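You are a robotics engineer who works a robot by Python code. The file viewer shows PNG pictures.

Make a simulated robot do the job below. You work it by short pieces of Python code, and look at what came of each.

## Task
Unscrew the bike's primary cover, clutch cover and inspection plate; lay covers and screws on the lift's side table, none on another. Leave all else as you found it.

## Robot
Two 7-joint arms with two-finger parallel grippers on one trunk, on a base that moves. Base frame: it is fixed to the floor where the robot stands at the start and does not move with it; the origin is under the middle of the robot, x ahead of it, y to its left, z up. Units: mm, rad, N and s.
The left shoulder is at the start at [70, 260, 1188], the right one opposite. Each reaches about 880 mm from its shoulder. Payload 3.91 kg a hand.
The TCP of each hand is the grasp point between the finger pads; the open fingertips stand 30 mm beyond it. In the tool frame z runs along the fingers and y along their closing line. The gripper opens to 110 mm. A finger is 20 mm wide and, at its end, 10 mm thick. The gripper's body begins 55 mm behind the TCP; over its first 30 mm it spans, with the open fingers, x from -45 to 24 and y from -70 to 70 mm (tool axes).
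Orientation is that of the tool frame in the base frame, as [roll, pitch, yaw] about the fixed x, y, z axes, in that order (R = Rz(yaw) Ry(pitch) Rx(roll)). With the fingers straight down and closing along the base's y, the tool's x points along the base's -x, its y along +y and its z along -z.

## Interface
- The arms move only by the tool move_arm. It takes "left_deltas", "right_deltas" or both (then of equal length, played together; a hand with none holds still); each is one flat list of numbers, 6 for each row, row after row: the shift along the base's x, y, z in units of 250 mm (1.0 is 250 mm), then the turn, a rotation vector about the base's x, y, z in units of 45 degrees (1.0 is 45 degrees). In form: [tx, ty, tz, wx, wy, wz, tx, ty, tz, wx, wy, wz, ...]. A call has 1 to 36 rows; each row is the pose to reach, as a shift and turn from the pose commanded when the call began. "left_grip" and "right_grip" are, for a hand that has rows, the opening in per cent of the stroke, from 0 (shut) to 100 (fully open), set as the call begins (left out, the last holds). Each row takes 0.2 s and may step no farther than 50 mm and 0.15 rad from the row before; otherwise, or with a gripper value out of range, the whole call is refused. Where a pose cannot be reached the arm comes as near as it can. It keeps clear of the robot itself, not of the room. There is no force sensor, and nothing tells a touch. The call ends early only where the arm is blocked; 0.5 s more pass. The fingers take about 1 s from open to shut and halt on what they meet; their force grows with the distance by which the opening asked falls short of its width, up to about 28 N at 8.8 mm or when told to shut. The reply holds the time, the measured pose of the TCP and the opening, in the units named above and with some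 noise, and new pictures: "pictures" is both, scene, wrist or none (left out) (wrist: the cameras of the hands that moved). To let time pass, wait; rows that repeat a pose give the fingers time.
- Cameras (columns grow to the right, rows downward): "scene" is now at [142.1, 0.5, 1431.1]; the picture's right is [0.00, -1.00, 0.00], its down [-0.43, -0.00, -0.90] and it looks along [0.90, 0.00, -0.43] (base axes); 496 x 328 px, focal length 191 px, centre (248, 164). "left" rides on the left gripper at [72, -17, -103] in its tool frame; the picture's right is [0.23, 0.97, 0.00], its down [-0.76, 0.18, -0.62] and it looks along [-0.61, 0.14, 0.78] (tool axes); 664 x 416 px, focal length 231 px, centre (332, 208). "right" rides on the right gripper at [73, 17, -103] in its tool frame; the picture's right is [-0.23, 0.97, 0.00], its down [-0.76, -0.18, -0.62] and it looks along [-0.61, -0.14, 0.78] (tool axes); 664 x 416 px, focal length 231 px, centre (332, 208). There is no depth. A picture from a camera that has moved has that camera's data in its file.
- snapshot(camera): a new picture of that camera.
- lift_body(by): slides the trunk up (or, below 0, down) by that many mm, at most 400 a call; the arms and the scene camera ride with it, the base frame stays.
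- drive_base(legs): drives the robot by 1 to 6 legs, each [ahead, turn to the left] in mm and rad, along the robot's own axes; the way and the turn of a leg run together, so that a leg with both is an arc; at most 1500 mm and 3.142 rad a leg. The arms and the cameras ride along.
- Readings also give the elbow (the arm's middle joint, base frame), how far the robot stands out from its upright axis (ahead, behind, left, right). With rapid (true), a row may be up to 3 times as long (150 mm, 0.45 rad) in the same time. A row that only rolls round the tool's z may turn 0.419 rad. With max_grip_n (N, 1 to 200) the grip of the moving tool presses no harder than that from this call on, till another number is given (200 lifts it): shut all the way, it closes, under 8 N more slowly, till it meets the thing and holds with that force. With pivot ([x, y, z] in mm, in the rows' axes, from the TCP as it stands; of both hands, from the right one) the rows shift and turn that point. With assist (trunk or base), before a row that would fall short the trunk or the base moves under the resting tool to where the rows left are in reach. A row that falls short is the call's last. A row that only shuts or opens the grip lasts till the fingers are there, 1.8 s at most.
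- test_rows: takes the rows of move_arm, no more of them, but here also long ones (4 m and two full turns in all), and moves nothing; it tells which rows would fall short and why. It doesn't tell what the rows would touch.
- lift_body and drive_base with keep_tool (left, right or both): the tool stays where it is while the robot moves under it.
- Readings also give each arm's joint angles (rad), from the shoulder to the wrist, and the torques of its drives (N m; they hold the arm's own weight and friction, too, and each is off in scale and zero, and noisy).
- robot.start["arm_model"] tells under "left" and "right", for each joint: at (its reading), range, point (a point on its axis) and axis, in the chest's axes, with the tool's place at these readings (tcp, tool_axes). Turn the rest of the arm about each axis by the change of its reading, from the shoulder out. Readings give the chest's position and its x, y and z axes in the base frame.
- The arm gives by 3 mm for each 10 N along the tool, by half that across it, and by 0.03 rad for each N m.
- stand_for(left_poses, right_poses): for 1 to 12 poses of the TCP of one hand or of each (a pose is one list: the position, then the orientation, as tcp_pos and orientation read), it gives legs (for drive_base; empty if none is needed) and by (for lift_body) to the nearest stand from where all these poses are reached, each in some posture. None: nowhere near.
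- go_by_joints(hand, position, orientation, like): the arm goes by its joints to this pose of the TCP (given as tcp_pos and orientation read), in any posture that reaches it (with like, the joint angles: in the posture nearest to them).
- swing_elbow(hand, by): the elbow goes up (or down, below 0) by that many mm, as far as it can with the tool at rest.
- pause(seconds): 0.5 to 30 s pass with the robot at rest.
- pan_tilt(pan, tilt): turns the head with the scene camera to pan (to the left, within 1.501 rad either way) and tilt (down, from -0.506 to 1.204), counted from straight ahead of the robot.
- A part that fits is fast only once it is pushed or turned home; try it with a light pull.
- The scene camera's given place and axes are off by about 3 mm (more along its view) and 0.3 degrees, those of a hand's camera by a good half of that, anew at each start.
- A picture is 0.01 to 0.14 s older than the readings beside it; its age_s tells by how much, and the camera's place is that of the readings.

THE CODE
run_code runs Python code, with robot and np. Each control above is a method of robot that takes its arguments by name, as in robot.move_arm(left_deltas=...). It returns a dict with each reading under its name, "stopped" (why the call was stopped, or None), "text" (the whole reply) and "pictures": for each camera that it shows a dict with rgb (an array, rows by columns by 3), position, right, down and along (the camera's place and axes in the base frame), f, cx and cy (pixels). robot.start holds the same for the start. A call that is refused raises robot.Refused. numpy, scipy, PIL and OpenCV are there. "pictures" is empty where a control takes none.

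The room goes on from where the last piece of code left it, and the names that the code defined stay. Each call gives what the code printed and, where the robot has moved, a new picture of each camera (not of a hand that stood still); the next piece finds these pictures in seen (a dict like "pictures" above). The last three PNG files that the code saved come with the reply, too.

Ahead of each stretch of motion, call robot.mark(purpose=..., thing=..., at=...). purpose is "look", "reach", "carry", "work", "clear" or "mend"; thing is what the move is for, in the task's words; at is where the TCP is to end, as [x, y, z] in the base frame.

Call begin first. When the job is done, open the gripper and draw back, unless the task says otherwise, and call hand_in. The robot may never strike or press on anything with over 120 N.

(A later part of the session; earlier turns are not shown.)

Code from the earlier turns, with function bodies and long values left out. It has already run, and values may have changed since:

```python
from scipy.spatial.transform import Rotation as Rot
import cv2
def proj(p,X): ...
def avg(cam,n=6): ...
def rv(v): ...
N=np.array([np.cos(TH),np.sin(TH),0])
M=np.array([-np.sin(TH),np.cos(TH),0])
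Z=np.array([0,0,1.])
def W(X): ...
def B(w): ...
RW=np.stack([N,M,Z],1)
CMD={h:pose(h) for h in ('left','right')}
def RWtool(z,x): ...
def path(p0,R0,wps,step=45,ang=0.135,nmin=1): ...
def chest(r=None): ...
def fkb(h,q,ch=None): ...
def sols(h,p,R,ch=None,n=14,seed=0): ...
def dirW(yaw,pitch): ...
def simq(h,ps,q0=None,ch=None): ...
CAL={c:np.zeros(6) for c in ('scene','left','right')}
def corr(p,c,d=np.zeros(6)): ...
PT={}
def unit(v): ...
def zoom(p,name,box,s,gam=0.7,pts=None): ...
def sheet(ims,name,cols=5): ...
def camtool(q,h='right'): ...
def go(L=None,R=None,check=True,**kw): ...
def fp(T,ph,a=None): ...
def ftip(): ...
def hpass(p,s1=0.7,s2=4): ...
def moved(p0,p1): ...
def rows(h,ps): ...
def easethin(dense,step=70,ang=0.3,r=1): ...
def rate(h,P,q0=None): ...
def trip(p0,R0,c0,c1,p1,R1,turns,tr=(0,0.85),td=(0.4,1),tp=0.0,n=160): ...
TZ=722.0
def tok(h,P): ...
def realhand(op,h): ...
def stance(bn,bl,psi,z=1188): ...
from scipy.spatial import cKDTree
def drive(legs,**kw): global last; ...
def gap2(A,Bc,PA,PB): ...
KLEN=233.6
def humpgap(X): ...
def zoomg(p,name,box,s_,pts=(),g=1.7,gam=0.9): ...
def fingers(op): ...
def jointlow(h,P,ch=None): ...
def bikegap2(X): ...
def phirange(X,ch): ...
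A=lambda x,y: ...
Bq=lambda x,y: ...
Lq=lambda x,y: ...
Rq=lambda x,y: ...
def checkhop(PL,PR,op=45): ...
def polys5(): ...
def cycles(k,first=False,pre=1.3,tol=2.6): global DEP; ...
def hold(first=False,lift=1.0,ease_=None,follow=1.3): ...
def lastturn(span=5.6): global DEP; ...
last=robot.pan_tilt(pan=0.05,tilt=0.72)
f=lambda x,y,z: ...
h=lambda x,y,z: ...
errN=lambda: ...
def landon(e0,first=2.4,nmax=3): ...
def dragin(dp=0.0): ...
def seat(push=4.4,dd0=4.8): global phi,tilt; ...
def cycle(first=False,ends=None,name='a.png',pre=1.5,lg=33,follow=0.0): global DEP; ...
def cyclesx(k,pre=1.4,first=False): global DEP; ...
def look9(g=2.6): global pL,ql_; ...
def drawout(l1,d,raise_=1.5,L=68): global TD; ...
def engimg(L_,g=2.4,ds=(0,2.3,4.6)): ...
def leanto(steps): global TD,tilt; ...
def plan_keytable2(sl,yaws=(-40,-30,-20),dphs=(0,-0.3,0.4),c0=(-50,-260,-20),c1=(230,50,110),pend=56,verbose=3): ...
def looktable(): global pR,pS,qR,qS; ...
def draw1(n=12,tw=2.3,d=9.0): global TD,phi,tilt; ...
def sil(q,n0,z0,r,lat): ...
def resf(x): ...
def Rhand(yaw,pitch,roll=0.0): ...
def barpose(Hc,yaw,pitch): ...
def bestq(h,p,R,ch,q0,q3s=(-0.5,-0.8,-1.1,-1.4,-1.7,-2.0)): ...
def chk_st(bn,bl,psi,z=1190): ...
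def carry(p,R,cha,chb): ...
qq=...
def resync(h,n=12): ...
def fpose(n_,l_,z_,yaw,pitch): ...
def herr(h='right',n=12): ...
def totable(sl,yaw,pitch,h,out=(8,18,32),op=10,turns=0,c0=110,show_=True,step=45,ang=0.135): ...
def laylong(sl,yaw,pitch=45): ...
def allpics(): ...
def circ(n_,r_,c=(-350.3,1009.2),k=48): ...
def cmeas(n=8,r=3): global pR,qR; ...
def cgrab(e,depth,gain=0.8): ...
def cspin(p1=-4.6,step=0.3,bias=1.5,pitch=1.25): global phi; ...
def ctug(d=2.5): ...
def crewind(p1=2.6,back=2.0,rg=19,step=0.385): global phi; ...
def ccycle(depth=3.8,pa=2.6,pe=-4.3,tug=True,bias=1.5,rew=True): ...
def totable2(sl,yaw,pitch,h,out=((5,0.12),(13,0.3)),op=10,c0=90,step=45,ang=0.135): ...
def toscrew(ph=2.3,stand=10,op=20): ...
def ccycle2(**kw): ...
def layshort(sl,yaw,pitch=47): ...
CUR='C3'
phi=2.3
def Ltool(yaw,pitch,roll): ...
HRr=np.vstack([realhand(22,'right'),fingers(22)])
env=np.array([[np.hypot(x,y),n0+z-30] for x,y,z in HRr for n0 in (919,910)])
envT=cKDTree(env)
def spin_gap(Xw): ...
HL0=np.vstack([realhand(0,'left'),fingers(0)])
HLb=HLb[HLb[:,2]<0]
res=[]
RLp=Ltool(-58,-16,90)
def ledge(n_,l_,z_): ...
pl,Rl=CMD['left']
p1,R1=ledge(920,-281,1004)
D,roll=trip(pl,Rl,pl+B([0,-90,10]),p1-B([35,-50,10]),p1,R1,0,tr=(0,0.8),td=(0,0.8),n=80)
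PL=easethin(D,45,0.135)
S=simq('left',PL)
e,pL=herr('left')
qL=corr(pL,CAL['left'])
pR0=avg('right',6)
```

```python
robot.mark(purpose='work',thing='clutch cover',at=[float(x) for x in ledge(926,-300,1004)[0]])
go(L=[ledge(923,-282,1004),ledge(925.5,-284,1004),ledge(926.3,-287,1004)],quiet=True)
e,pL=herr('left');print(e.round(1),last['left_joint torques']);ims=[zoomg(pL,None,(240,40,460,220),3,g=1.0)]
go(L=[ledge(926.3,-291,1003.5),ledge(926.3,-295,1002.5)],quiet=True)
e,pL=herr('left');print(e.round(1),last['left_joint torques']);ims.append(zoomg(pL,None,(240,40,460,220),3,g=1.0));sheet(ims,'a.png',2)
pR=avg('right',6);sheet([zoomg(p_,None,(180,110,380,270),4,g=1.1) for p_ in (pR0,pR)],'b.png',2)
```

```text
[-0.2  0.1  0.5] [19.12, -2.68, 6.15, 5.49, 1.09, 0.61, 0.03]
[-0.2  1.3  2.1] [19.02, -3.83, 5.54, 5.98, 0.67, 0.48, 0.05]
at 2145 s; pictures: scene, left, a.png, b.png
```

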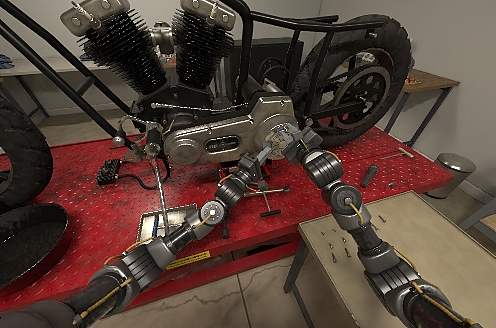

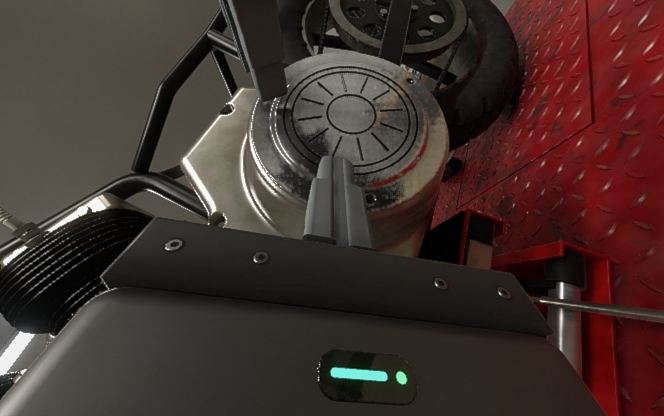

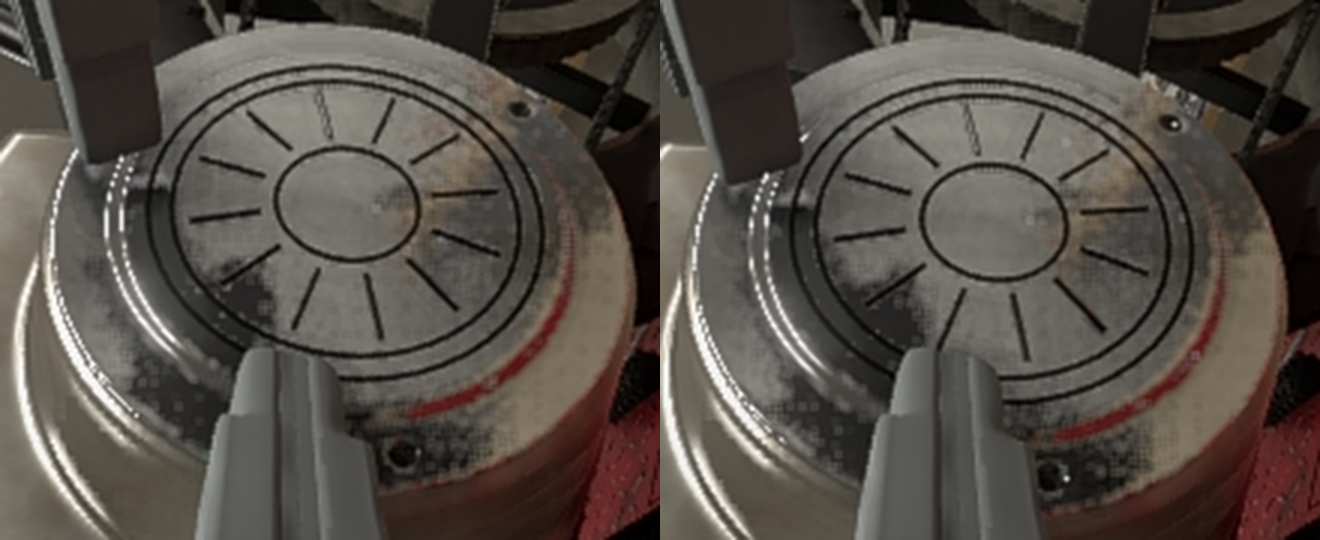

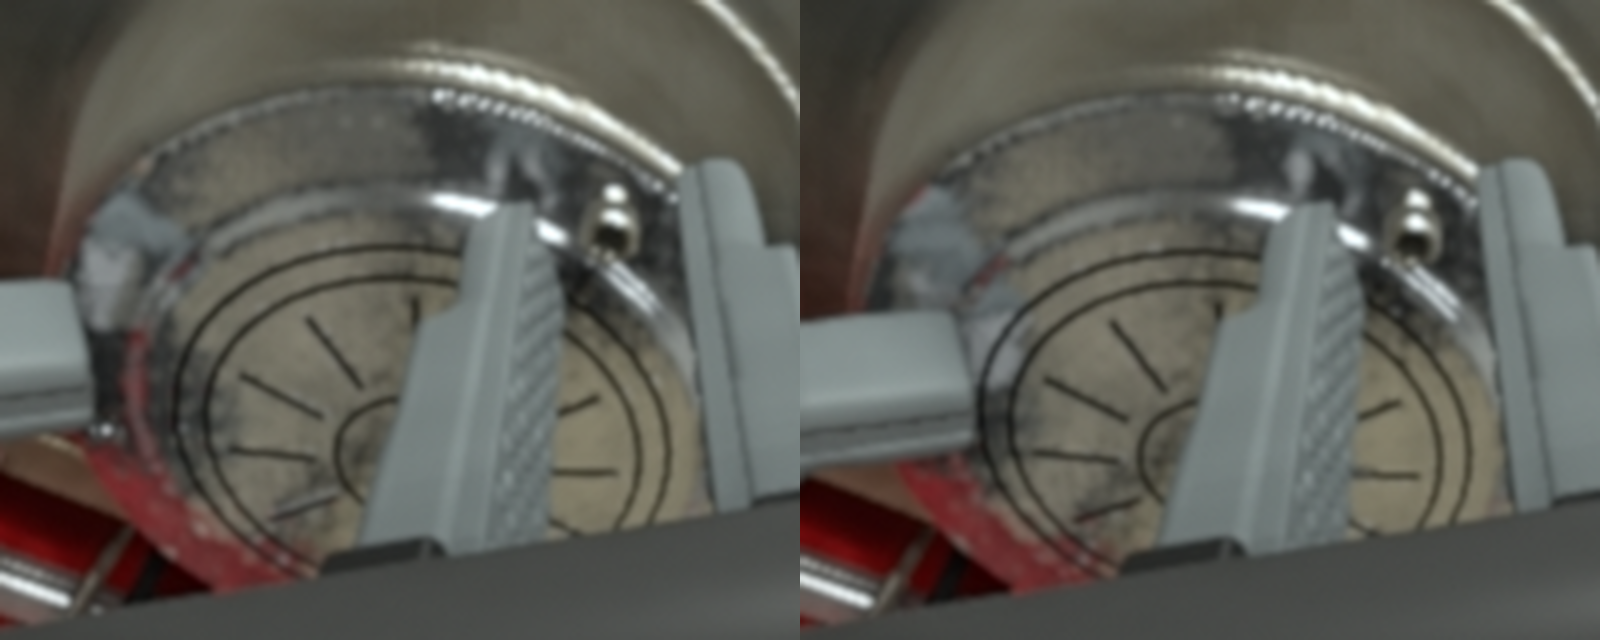

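```python
def movedL(p0,p1,box=(230,40,470,150)):
    m=np.zeros((416,664),np.uint8);m[box[1]:box[3],box[0]:box[2]]=1;a,b=hpass(p0,1,6),hpass(p1,1,6)
    Wm=np.eye(2,3,dtype=np.float32);cc,Wm=cv2.findTransformECC(a,b,Wm,cv2.MOTION_AFFINE,(3,60,1e-5),m,3);c=np.array([335,150.]);return (Wm[:,:2]@c+Wm[:,2]-c).round(2),round(cc,2)
qL=corr(pL,CAL['left']);X=B([925,-295,1002]);print('px per mm n',(proj(qL,X-N)-proj(qL,X)).round(2),'per mm right',(proj(qL,X+M)-proj(qL,X)).round(2))
pa=pL;go(L=[ledge(928.5,-295,1002.5)],quiet=True);e,pb=herr('left');print(movedL(pa,pb),e.round(1),last['left_joint torques'])
go(L=[ledge(928.5,-298,1002)],quiet=True);e,pc=herr('left');print(movedL(pb,pc),e.round(1),last['left_joint torques'])
pR=avg('right',6);sheet([zoomg(p_,None,(180,110,380,270),4,g=1.1) for p_ in (pR0,pR)],'b.png',2);zoom(pc,'a.png',(240,40,460,220),5)
```

```text
px per mm n [ 0.09 -0.69] per mm right [-0.52  1.25]
(array([0.02, 0.01]), 0.99) [-2.4  1.3  2. ] [19.47, -3.71, 5.87, 4.53, 0.67, 0.24, 0.13]
(array([-0.01,  0.17]), 0.98) [-3.6  3.1  1.8] [20.11, -4.88, 5.46, 4.31, 0.59, 0.15, 0.06]
at 2146 s; pictures: scene, b.png, a.png
```

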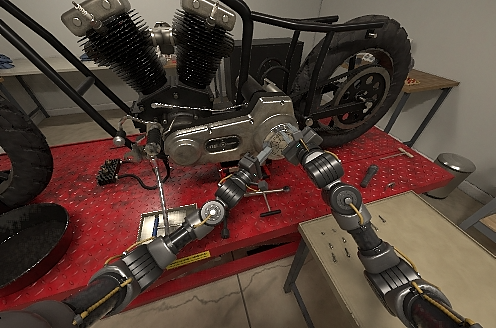

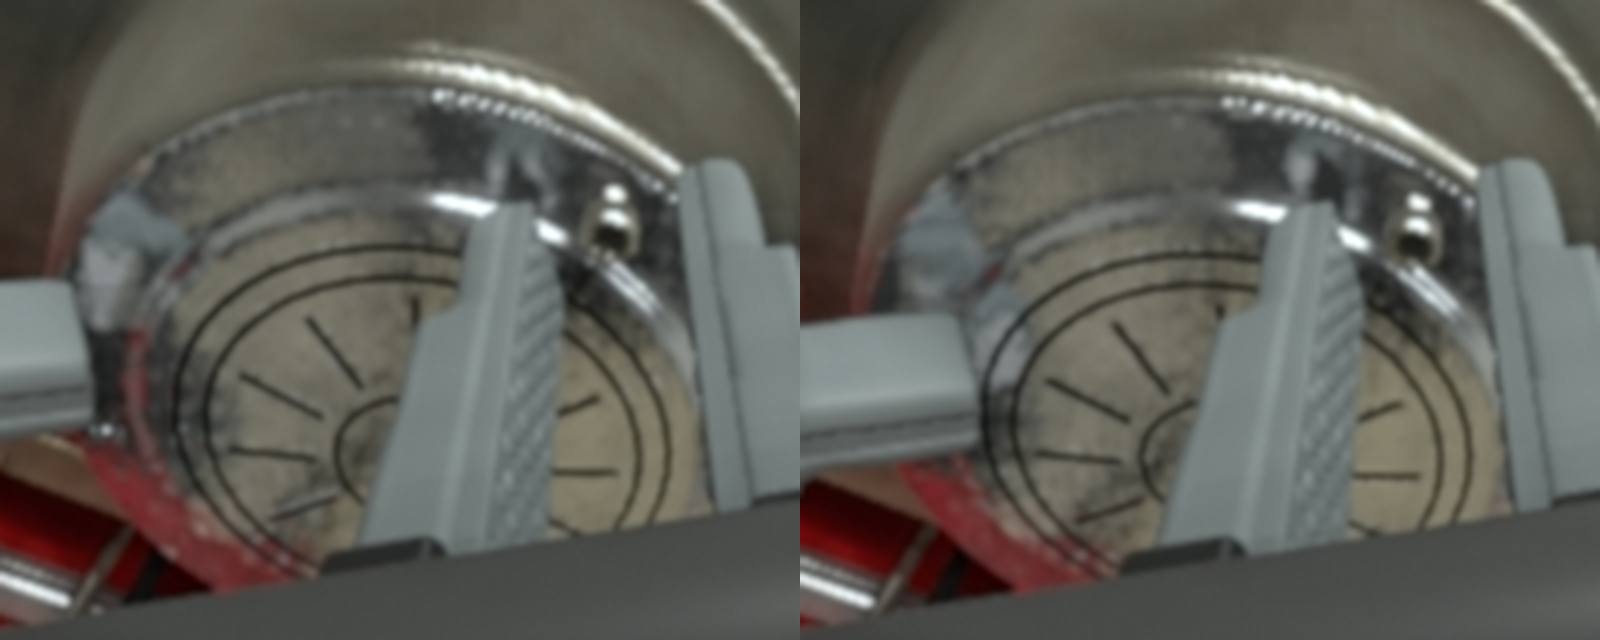

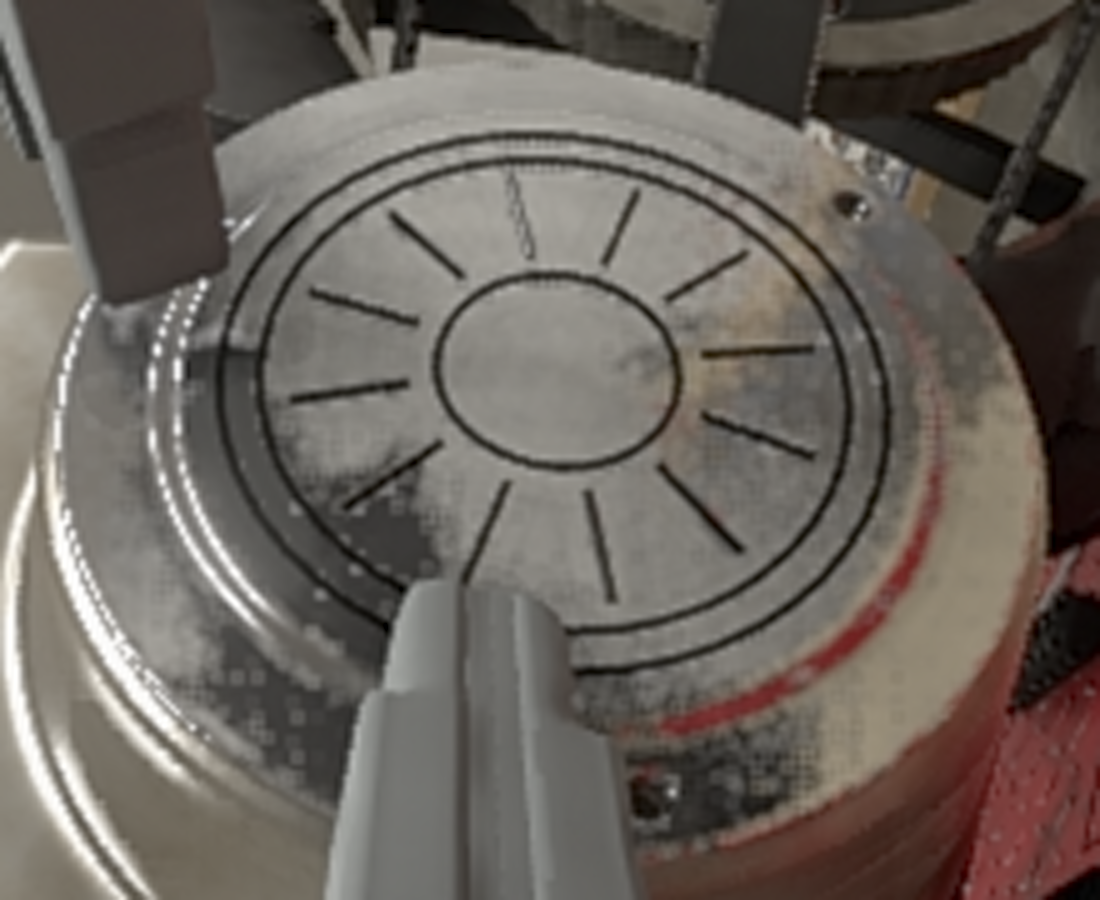

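```python
go(L=[ledge(926.0,-300.5,1001.5)],quiet=True);e,pd_=herr('left');print(movedL(pc,pd_),e.round(1),last['left_joint torques'])
pR=avg('right',6);sheet([zoomg(p_,None,(180,110,380,270),4,g=1.1) for p_ in (pR0,pR)],'b.png',2);zoom(pd_,'a.png',(240,40,460,220),4)
```

```text
(array([-0.01,  0.25]), 0.98) [-1.3  7.1  1.8] [18.77, -6.72, 3.75, 5.42, -0.27, 0.27, 0.09]
at 2147 s; pictures: scene, b.png, a.png
```

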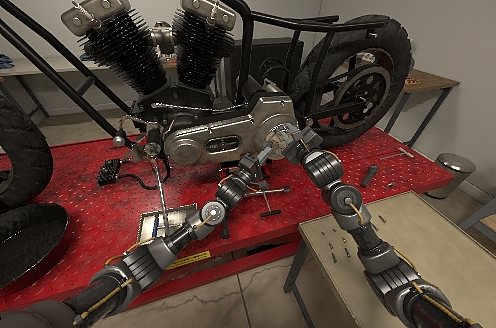

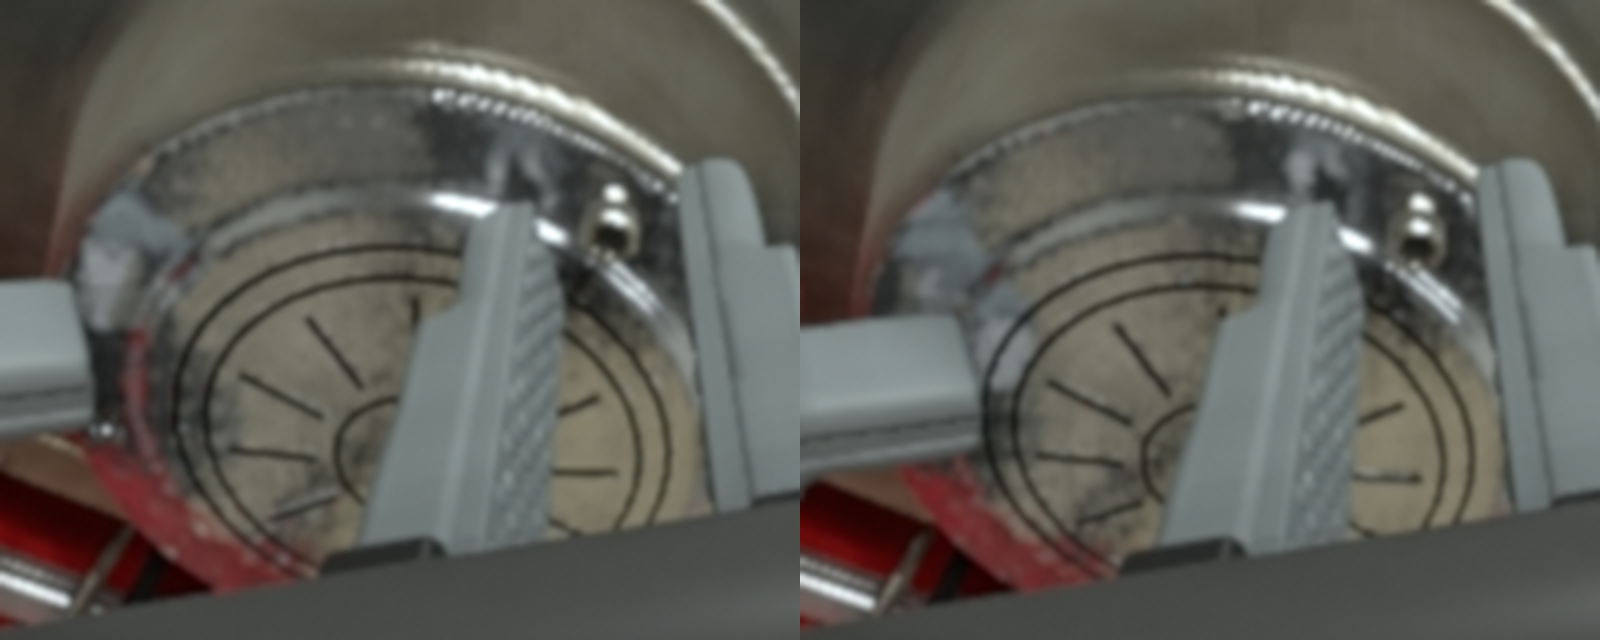

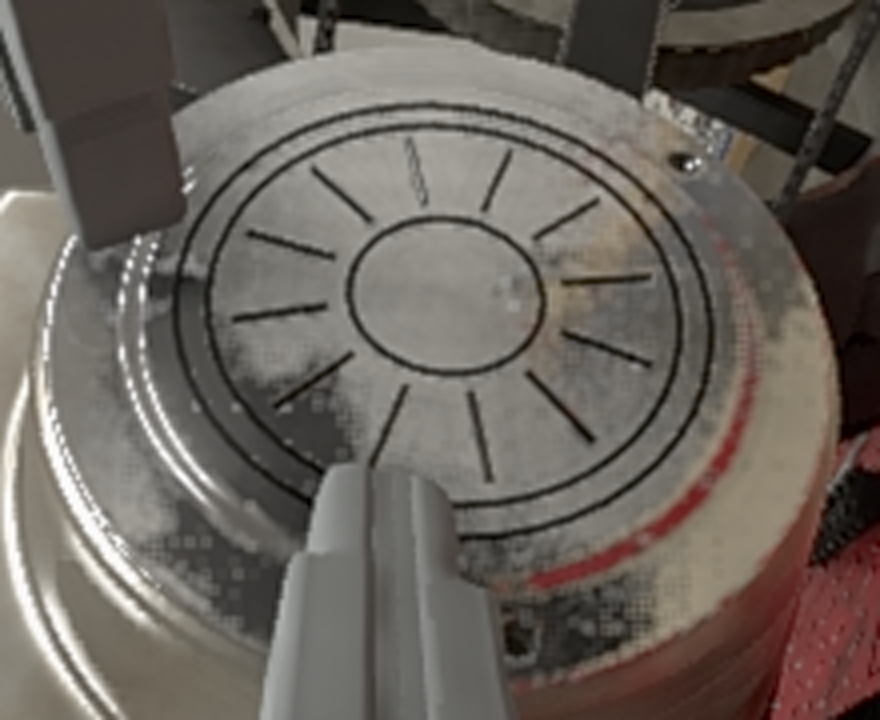

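```python
robot.mark(purpose='clear',thing='clutch cover',at=[float(x) for x in ledge(912,-292,1003)[0]])
go(L=[ledge(924,-293,1003),ledge(912,-292,1003)],quiet=True)
def bestq2(h,p,R,ch,q0,q3s=(-0.5,-1.0,-1.5,-2.0)):
    best=(-1,q0,np.zeros(3))
    for q7 in (q0[6],):
        r_=bestq(h,p,R,ch,q0,q3s)
        if r_[0]>best[0]: best=r_
    return best
ql0=np.array(last['left_joint angles'])
def pinchpose(tip,yaw,pitch,roll=0): R=Ltool(yaw,pitch,roll);return B(tip)-30*R[:,2],R
for st in [(330,-50,-0.1),(360,-50,-0.2),(360,-50,-0.1),(360,-70,0.0),(390,-60,-0.2),(390,-60,-0.1)]:
    ch=stance(*st,1191);o=[]
    for nm,(p,R),q0 in (('pin80',pinchpose([927,-440,992],80,15),[1.2,0.8,-1.2,1.0,0,1.0,-1.0]),('pin70',pinchpose([927,-440,992],70,15),[1.2,0.8,-1.2,1.0,0,1.0,-1.0]),('C3',fp(PT['C3']+4*N,0),[1,0.4,-1.3,2,0.4,-0.8,1]),('C3out',fp(PT['C3']-40*N,0),[1,0.4,-1.3,2,0.4,-0.8,1]),('P1',fp(B([981,-231.6,926.5]),0),[1,0.4,-1.3,2,0.4,-0.8,1]),('tab',fpose(645,-585,730,-5,47),[1.2,1,-1.8,2,0,-0.6,-1.5])):
        m,q,el=bestq('right',p,R,ch,np.array(q0,float),(-0.6,-1.1,-1.6,-2.1));o.append('%s %.2f'%(nm,m))
    for nm,(p,R) in (('L0',ledge(921,-350,1005)),('L1',ledge(921,-380,987))):
        m,q,el=bestq('left',p,R,ch,ql0,(-0.6,-1.1,-1.6));o.append('%s %.2f'%(nm,m))
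    print(st,' '.join(o))
for T in ((921,-350,1009),(921,-350,1000),(921,-345,995)):
    for yp in ((-58,-16),(-58,-22),(-60,-28)):
        R=Ltool(*yp,90);p=B(T)-R@np.array([-10,0,30.]);print(T,yp,round(spin_gap(W(p+HL0@R.T))),round(bikegap2(W(p+HLb@R.T)).min()),end='; ')
    print()
```

```text
(330, -50, -0.1) pin80 0.47 pin70 0.89 C3 0.23 C3out 0.09 P1 0.45 tab 0.47 L0 0.33 L1 0.22
(360, -50, -0.2) pin80 0.47 pin70 0.87 C3 0.22 C3out 0.08 P1 0.32 tab 0.45 L0 0.45 L1 0.36
(360, -50, -0.1) pin80 0.54 pin70 0.91 C3 0.13 C3out -1.00 P1 0.34 tab 0.44 L0 0.34 L1 0.24
(360, -70, 0.0) pin80 0.74 pin70 0.97 C3 0.03 C3out -1.00 P1 0.31 tab 0.39 L0 0.28 L1 0.19
(390, -60, -0.2) pin80 0.61 pin70 0.91 C3 0.12 C3out -1.00 P1 0.37 tab 0.40 L0 0.47 L1 0.38
(390, -60, -0.1) pin80 0.69 pin70 0.94 C3 0.03 C3out -1.00 P1 0.21 tab 0.40 L0 0.37 L1 0.28
(921, -350, 1009) (-58, -16) -3 17; (921, -350, 1009) (-58, -22) 6 15; (921, -350, 1009) (-60, -28) 18 13; 
(921, -350, 1000) (-58, -16) 4 17; (921, -350, 1000) (-58, -22) 13 16; (921, -350, 1000) (-60, -28) 26 14; 
(921, -345, 995) (-58, -16) 10 18; (921, -345, 995) (-58, -22) 20 16; (921, -345, 995) (-60, -28) 33 14;
at 2148 s; pictures: scene, left
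```

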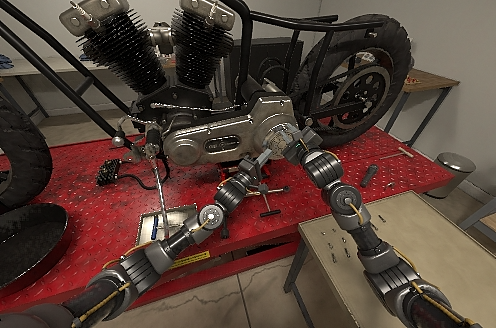

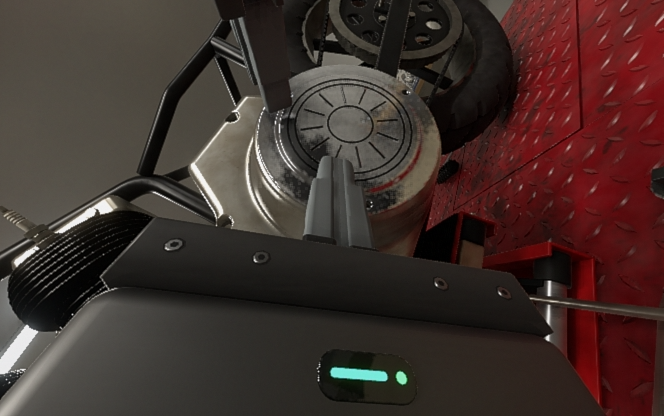

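```python
RLp=Ltool(-59,-24,90)
for st in [(283,-24,-0.35),(310,-45,-0.22),(330,-50,-0.25),(330,-50,-0.18),(345,-55,-0.25)]:
    ch=stance(*st,1191);o=[]
    for nm,(p,R),q0 in (('pin80',pinchpose([927,-440,985],80,15),[1.2,0.8,-1.2,1.0,0,1.0,-1.0]),('pin72',pinchpose([927,-440,985],72,15),[1.2,0.8,-1.2,1.0,0,1.0,-1.0]),('pin60',pinchpose([927,-440,985],60,15),[1.2,0.8,-1.2,1.0,0,1.0,-1.0]),('C3',fp(PT['C3']+4*N,0),[1,0.4,-1.3,2,0.4,-0.8,1]),('C3out',fp(PT['C3']-40*N,0),[1,0.4,-1.3,2,0.4,-0.8,1]),('P1',fp(B([981,-231.6,926.5]),0),[1,0.4,-1.3,2,0.4,-0.8,1])):
        m,q,el=bestq('right',p,R,ch,np.array(q0,float),(-0.6,-1.1,-1.6,-2.1));o.append('%s %.2f'%(nm,m))
        if nm=='pin72': qq=q.round(2)
    for nm,(p,R) in (('L0',ledge(921,-346,997)),('L1',ledge(921,-378,978))):
        m,q,el=bestq('left',p,R,ch,ql0,(-0.6,-1.1,-1.6));o.append('%s %.2f'%(nm,m))
    print(st,' '.join(o),qq)
p,R=ledge(921,-346,997);print(spin_gap(W(p+HL0@R.T)))
```

```text
(283, -24, -0.35) pin80 -1.00 pin72 -1.00 pin60 0.27 C3 0.65 C3out 0.49 P1 0.55 L0 0.45 L1 0.35 [ 1.2  0.8 -1.2  1.   0.   1.  -1. ]
(310, -45, -0.22) pin80 -1.00 pin72 0.39 pin60 0.88 C3 0.42 C3out 0.26 P1 0.53 L0 0.39 L1 0.26 [ 1.4   0.62 -2.1   0.69  0.83  1.26 -1.18]
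(330, -50, -0.25) pin80 -1.00 pin72 0.60 pin60 0.95 C3 0.37 C3out 0.22 P1 0.45 L0 0.46 L1 0.34 [ 1.41  0.68 -1.6   0.9  -0.62  1.18 -2.33]
(330, -50, -0.18) pin80 -1.00 pin72 0.74 pin60 0.97 C3 0.31 C3out 0.15 P1 0.44 L0 0.37 L1 0.25 [ 1.39  0.83 -1.6   1.04 -0.51  1.13 -2.24]
(345, -55, -0.25) pin80 -1.00 pin72 0.74 pin60 0.97 C3 0.32 C3out 0.17 P1 0.39 L0 0.47 L1 0.36 [ 1.4   0.75 -1.6   1.04 -0.53  1.11 -2.25]
22.30446769703247
at 2148 s; pictures: none, as the robot has not moved
```

```python
robot.mark(purpose='reach',thing='clutch cover',at=[float(x) for x in ledge(921,-346,997)[0]])
pl,Rl=CMD['left'];PL=path(pl,Rl,[ledge(897,-310,992)],nmin=3);PR=path(*CMD['right'],[fp(ftip()-18*N,phi)],nmin=3)
print(gap2(HL0,realhand(22,'right'),PL,PR));go(L=PL,R=PR,quiet=True)
c,C=chest();w=W(c);psi=np.arctan2(C[:,0]@M,C[:,0]@N);d=np.array([335,-52])-w[:2];a=np.arctan2(d[1],d[0]);print(w,psi,a)
drive([[0,float(a-psi)],[float(np.linalg.norm(d)),0],[0,float(-0.2-a)]],keep_tool='both')
c,C=chest();print(W(c),np.arctan2(C[:,0]@M,C[:,0]@N))
resync('right',16);resync('left',16);print(W(ftip()-PT['C3']).round(1),W(CMD['left'][0]-PL[-1][0]).round(1),Rot.from_matrix(CMD['left'][1]@RLp.T).as_rotvec().round(3),Rot.from_matrix(CMD['right'][1]@PR[-1][1].T).as_rotvec().round(3))
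```

```text
[58, 58, 59]
[ 282.942  -21.929 1190.5  ] -0.3510385239195901 -0.5238127070289025
None ['robot x, y, heading: [342.4, 12.8, -0.019]', 'chest position: [339.3, 9.4, 1190.2]']
t=2155.6 stopped=None
 left W=[ 874.1 -290.4  979.4] err=[0. 0. 0.] rot=[0. 0. 0.] grip=0.0 q=[ 0.5   0.01 -0.98  1.48  0.24  0.16  1.96]
 right W=[ 867.  -350.6 1076.2] err=[0. 0. 0.] rot=[0. 0. 0.] grip=21.5 q=[ 0.36  0.34 -0.44  2.3   0.19 -0.99  2.61]
[ 335.331  -52.59  1190.2  ] -0.19785999404819943
resync right [-1.  -2.   2.8] [-0.007 -0.005 -0.002]
resync left [-0.4 -1.1  0.1] [-0.002  0.003  0.003]
[-20.   -2.8   2.9] [-0.6  0.2 -0.3] [-0.003 -0.003  0.002] [0.011 0.01  0.007]
at 2156 s; pictures: scene, right, left
```

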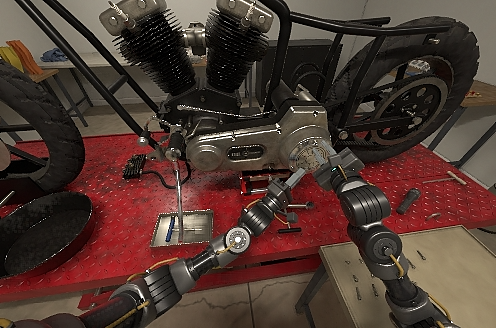

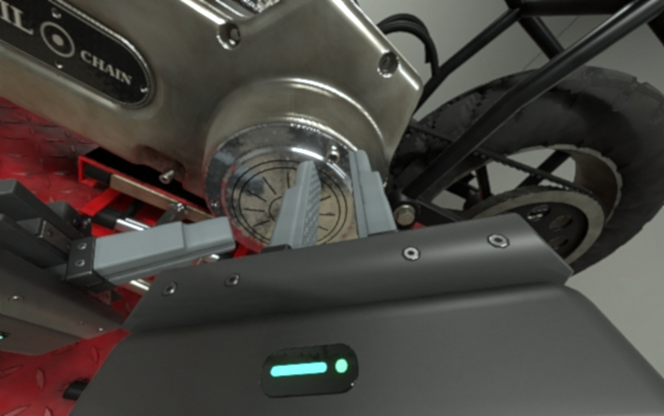

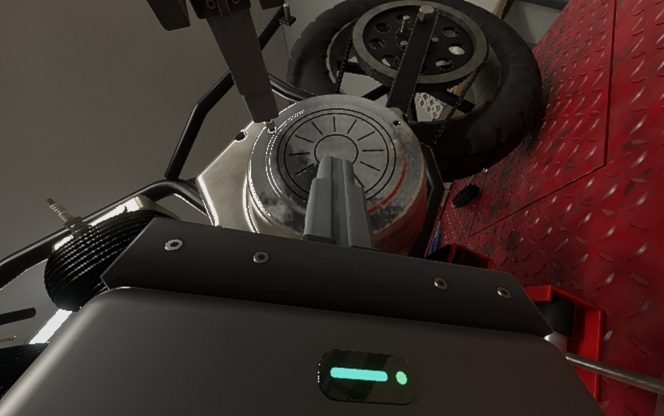

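```python
def resync2(h,n=16):
    q=avg(h,n);p,R=camtool(q,h);U,_,Vt=np.linalg.svd(R);CMD[h]=(p,U@Vt)
resync2('right');resync2('left')
RLp=RWtool(dirW(-59,-24),[-1,0,0]);p1,R1=ledge(922,-345,997);print('spin gap',round(spin_gap(W(p1+HL0@R1.T))),round(bikegap2(W(p1+HLb@R1.T)).min()),(RW.T@RLp).round(2))
PL=path(*CMD['left'],[ledge(908,-343,997)],nmin=3)+[ledge(915,-345,997),ledge(918.5,-345,997)];print(rate('left',PL))
assert spin_gap(W(p1+HL0@R1.T))>14
PR=path(*CMD['right'],[fp(PT['C3']-4*N,2.3)],nmin=len(PL))
go(L=PL,R=PR,quiet=True);phi=2.3
e,pa=herr('left');print(e.round(1),last['left_joint torques'])
for n_ in (921,923.5):
    go(L=[ledge(n_,-345,997)],quiet=True);e,pb=herr('left');print(n_,movedL(pa,pb,(260,110,420,190)),e.round(1),last['left_joint torques']);pa=pb
e,dx,im=cmeas();print('fingers-head',W(e).round(1),'head-model',W(dx).round(1));sheet([im],'a.png',1)
for pe in (-4.0,-4.4):
    P=[fp(PT['C3']+3*N,2.3)]+[fp(PT['C3']+3*N,2.3+(pe-2.3)*t) for t in np.linspace(0,1,26)[1:]];print(pe,robot.test_rows(right_deltas=rows('right',P))['text'][:150])
print(phirange(PT['C3']+KLEN*N,chest()))
```

```text
spin gap 15 17 [[-0.88  0.    0.47]
 [-0.42 -0.46 -0.78]
 [ 0.22 -0.89  0.41]]
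{'n': 5, 'err': np.float64(0.0), 'marg': np.float64(0.31), 'travel': np.float64(0.3), 'maxstep': np.float64(0.07), 'q': array([ 0.55, -0.09, -0.91,  1.34,  0.17,  0.2 ,  2.18])}
[0.6 0.8 0.9] [16.26, -7.44, 3.72, 7.26, 0.62, 0.75, 0.0]
921 (array([-0.29,  0.1 ]), 0.98) [-1.4 -0.3  1.2] [17.62, -6.6, 5.37, 6.16, 1.13, 0.65, 0.08]
923.5 (array([0.18, 1.31]), 0.98) [-3.8 -0.2  1.3] [18.65, -5.43, 7.08, 5.74, 1.98, 0.15, 0.11]
fingers-head [-4.9  1.8 -1.9] head-model [ 0.  -1.1 -0.2]
-4.0 right hand would fall short: row 25, 26 (row 25: joint 5, 7 at its end (1 is at the shoulder); short by 2.0 mm and 0.122 rad; another posture of the a
-4.4 right hand would fall short: row 24, 25, 26 (row 24: joint 5, 7 at its end (1 is at the shoulder); short by 1.0 mm and 0.279 rad; another posture of t
['q3 -0.6 phi -3.34..2.66 q5 0.33 el [-494  891]', 'q3 -1.0 phi -3.44..2.56 q5 0.64 el [-559  956]', 'q3 -1.4 phi -3.51..2.49 q5 0.90 el [-590 1020]', 'q3 -1.8 phi -3.58..2.42 q5 1.15 el [-598 1083]', 'q3 -2.2 phi -3.64..2.36 q5 1.42 el [-583 1146]']
at 2158 s; pictures: scene, right, left, a.png
```

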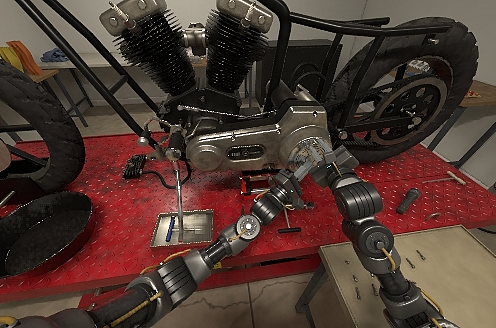

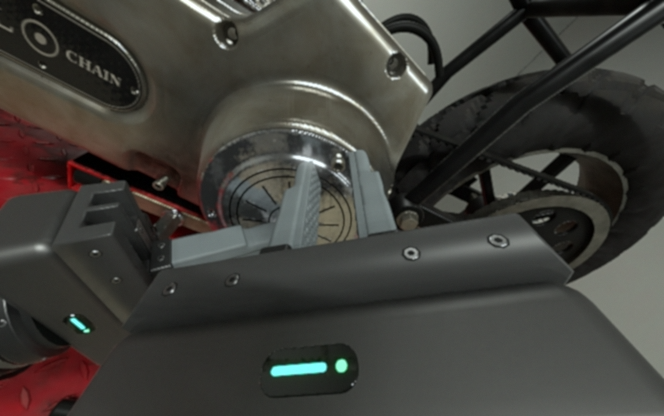

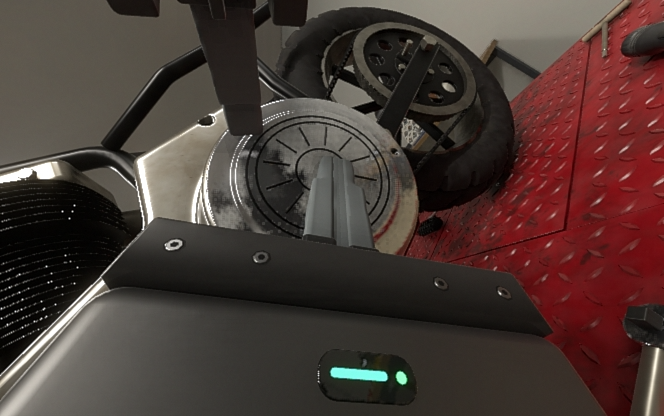

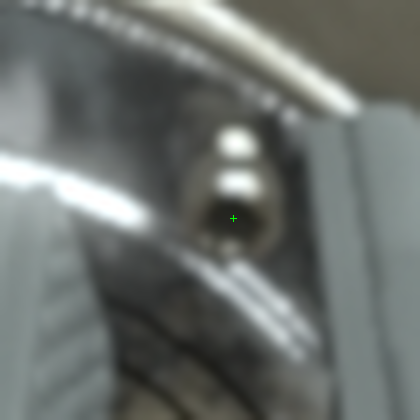

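```python
IMS=[];pLa=avg('left',6)
robot.mark(purpose='work',thing='clutch cover screw C3',at=[float(x) for x in PT[CUR]-27*N])
free=ccycle2(depth=4.2,pa=2.3,pe=-3.3,rew=False)
if not free: free=ccycle2(depth=4.2,pa=2.55,pe=-3.3)
print(free);sheet(IMS,'a.png',4);pLb=avg('left',6);print(movedL(pLa,pLb,(260,140,420,200)),herr('left')[0].round(1))
```

```text
fingers-head [-4.9  1.8 -1.9] head-model [ 0.  -1.1 -0.2] grip 8.4
 spun: turns 4.89 grip 8.3 err [ 0.7 -1.3 -1.3] q [0.639, 0.588, -0.923, 2.21, 0.623, -0.955, -2.922] el z 939
 tug (array([-0.25,  0.03]), -0.01, 0.99) grip 8.3
fingers-head [-1.5  1.5 -0.6] head-model [ 0.  -1.3 -0.6] grip 8.2
 spun: turns 5.82 grip 8.3 err [ 2.1 -0.7 -2.2] q [0.688, 0.634, -1.0, 2.217, 0.653, -0.965, -2.871] el z 954
 tug (array([-0.87,  0.23]), 0.01, 0.98) grip 8.3
True
(array([-0.92, -0.31]), 0.85) [-3.2 -0.3  0.3]
at 2177 s; pictures: scene, right, a.png
```

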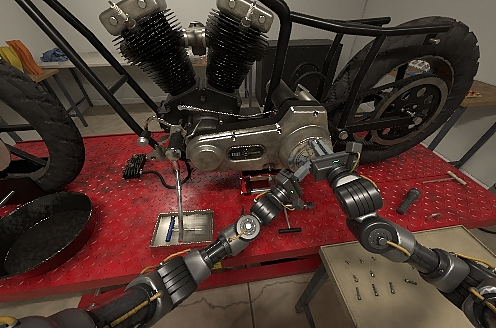

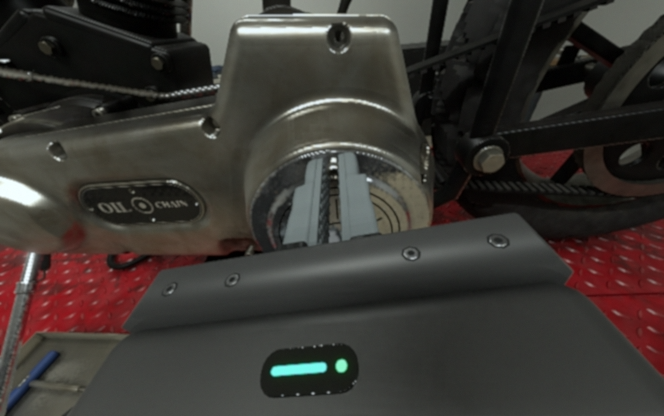

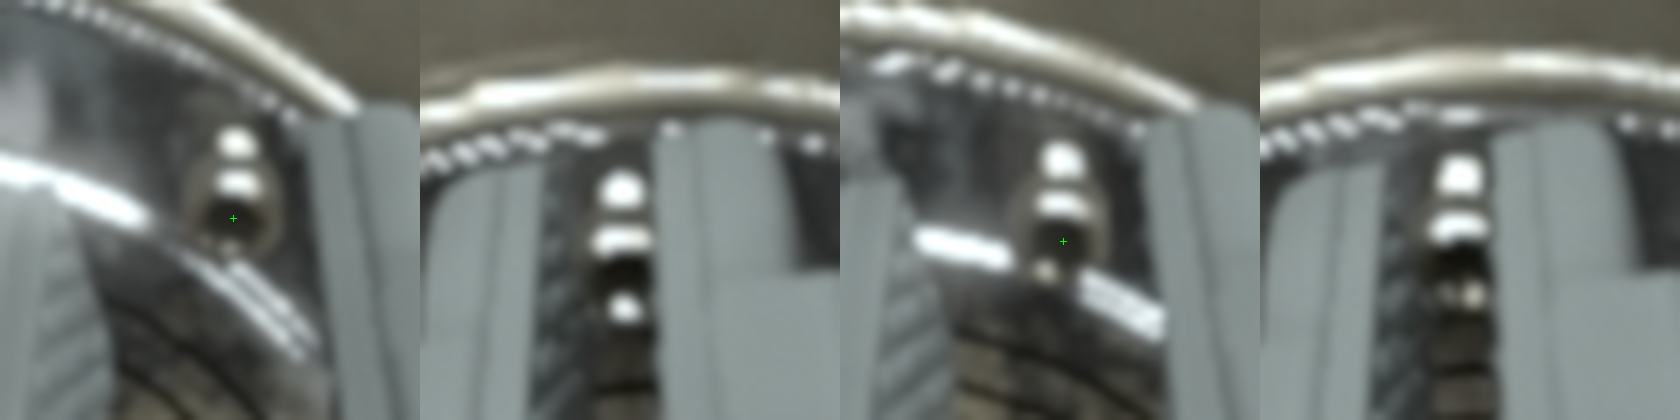

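```python
p0_=avg('right',5);T0=ftip();go(R=[fp(T0+B([-2.0,-0.5,-1.5]),phi)],quiet=True);p1_=avg('right',5);print(moved(p0_,p1_),last['right_gripper_width'],herr()[0].round(1),last['right_joint torques'])
sheet([zoomg(p_,None,(305,135,365,195),7,g=1.1) for p_ in (p0_,p1_)],'a.png',2)
```

```text
(array([0.23, 0.35]), 0.27, 0.99) 8.6 [ 5.8 -1.9 -0.4] [10.6, 4.29, 4.44, 6.36, 1.92, 0.62, 0.26]
at 2178 s; pictures: scene, a.png
```

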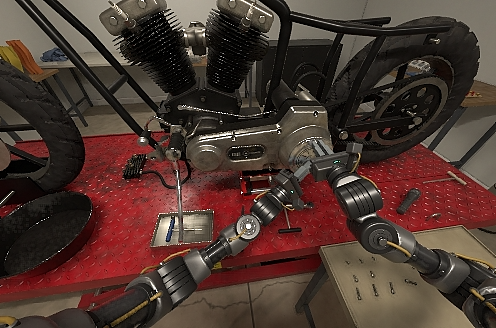

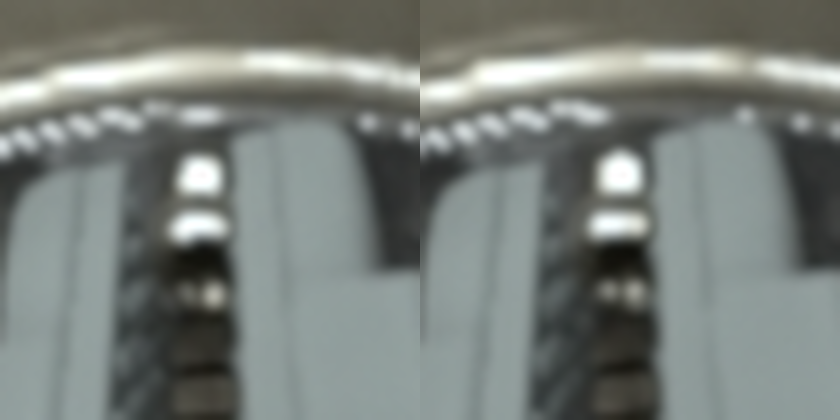

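```python
IMS=[];go(R=[fp(ftip()+4*N,phi)],quiet=True)
free=ccycle2(depth=4.3,pa=1.9,pe=-3.2);print(free)
pLb=avg('left',6);print(movedL(pLa,pLb,(260,140,420,200)),herr('left')[0].round(1));sheet(IMS,'a.png',4);zoom(pLb,'b.png',(180,70,440,240),5)
```

```text
fingers-head [-1.8 -0.8  0.6] head-model [ 0.  -2.   0.3] grip 8.6
 spun: turns 6.63 grip 8.6 err [-0.3 -1.3 -1.4] q [0.716, 0.646, -1.056, 2.225, 0.723, -0.969, -2.791] el z 960
 tug (array([-0.36, -0.6 ]), 0.71, 0.98) grip 8.6
True
(array([-0.28,  0.02]), 0.88) [-3.9 -0.6  0.7]
at 2189 s; pictures: scene, right, a.png, b.png
```

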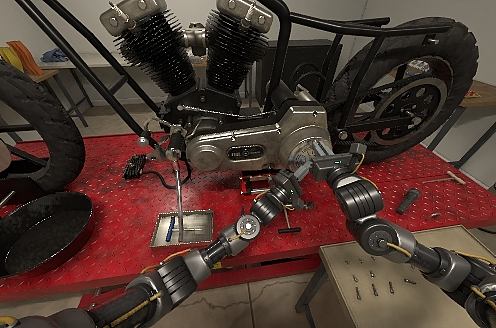

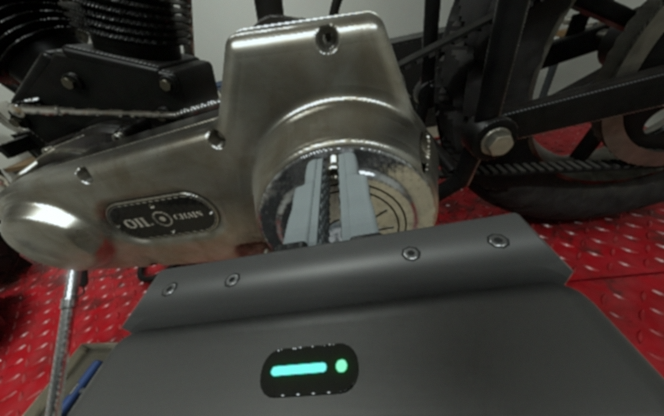

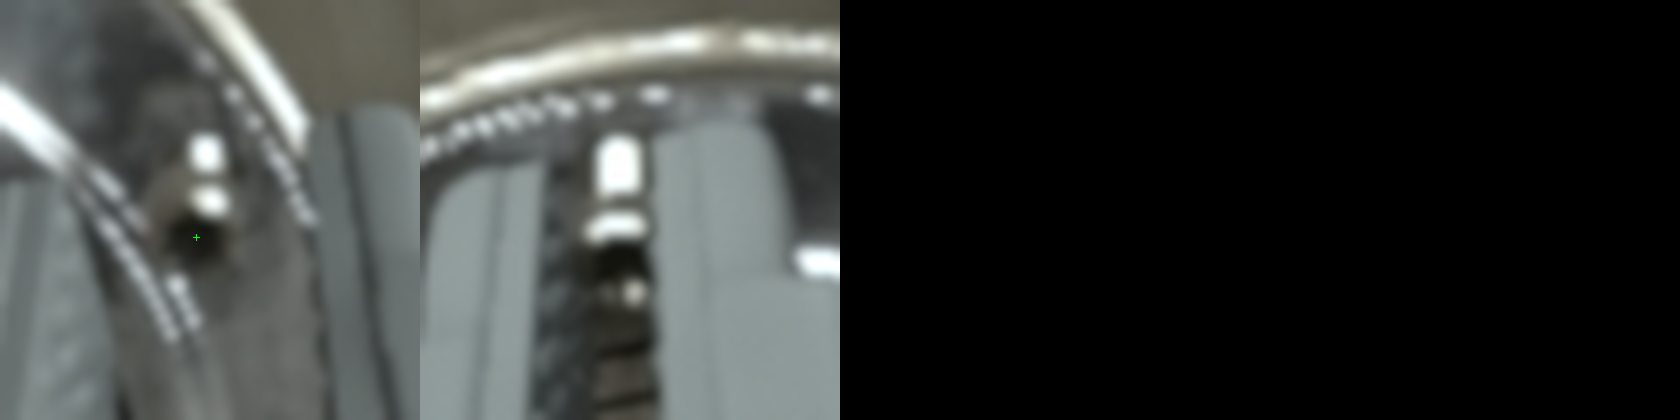

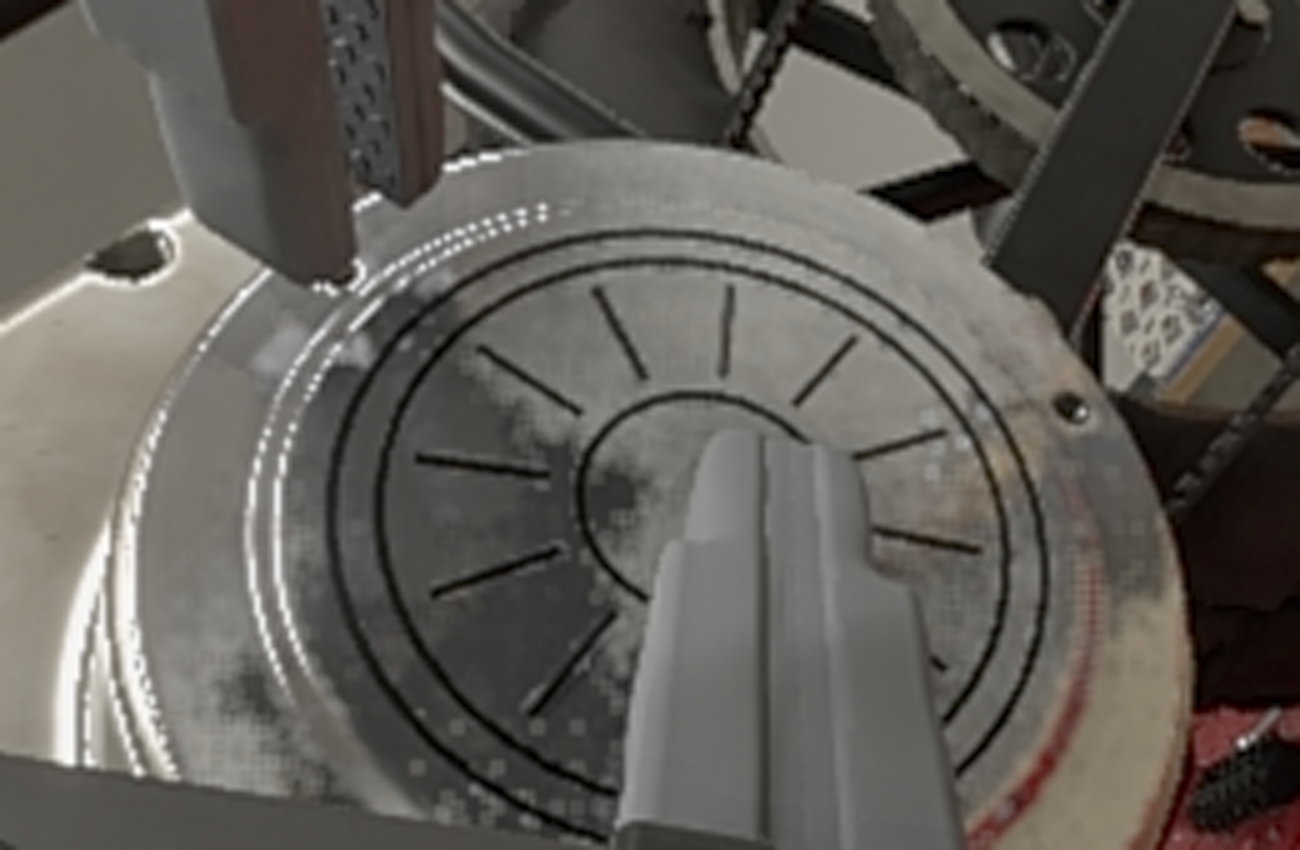

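```python
T0=ftip();P0_=[fp(T0-d*N,phi) for d in (5,13)];p0,R0=P0_[-1];p1,R1=fpose(650,-588,TZ+26,-5,47)
D,roll=trip(p0,R0,p0+B([-60,-45,10]),p1+B([30,10,140]),p1,R1,0,tr=(0,0.6),td=(0.15,0.9),n=80);P=P0_+easethin(D,45,0.135);HR=realhand(10,'right')
g2=gap2(HL0,HR,[CMD['left']],P);hg=[int(humpgap(W(p+HR@R.T)).min()) for p,R in P];ok=tok('right',P)
print(round(roll,2),rate('right',P),ok,jointlow('right',P),hg[:10],g2)
assert ok and min(g2)>20 and min(hg)>8
robot.mark(purpose='carry',thing='clutch cover screw C3',at=[float(x) for x in p1-19*Z])
go(R=P);pLb=avg('left',6);print(movedL(pLa,pLb,(260,140,420,200)),herr('left')[0].round(1));zoom(pLb,'b.png',(180,70,440,240),4)
```

```text
0.1 {'n': 14, 'err': np.float64(0.0), 'marg': np.float64(0.05), 'travel': np.float64(2.7), 'maxstep': np.float64(0.27), 'q': array([ 0.46,  1.46, -1.46,  2.08,  0.21, -0.53, -1.78])} True [952. 869.] [11, 19, 35, 69, 97, 121, 146, 175, 210, 247] [50, 55, 60, 72, 95, 122, 151, 176, 198, 223, 250, 279, 308, 321]
t=2192.9 stopped=None
 left W=[ 897.1 -324.8  986.8] err=[-3.4  0.9 -0.2] rot=[ 0.001 -0.009 -0.013] grip=0.0 q=[ 0.55 -0.09 -0.9   1.32  0.15  0.22  2.18]
 right W=[ 631.4 -584.1  766.9] err=[ 1.8  2.1 -3. ] rot=[ 0.007 -0.004 -0.   ] grip=8.6 q=[ 0.4   1.44 -1.4   2.07  0.21 -0.52 -1.79]
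(array([-0.45,  0.08]), 0.87) [-3.9 -0.7  0.7]
at 2193 s; pictures: scene, right, b.png
```

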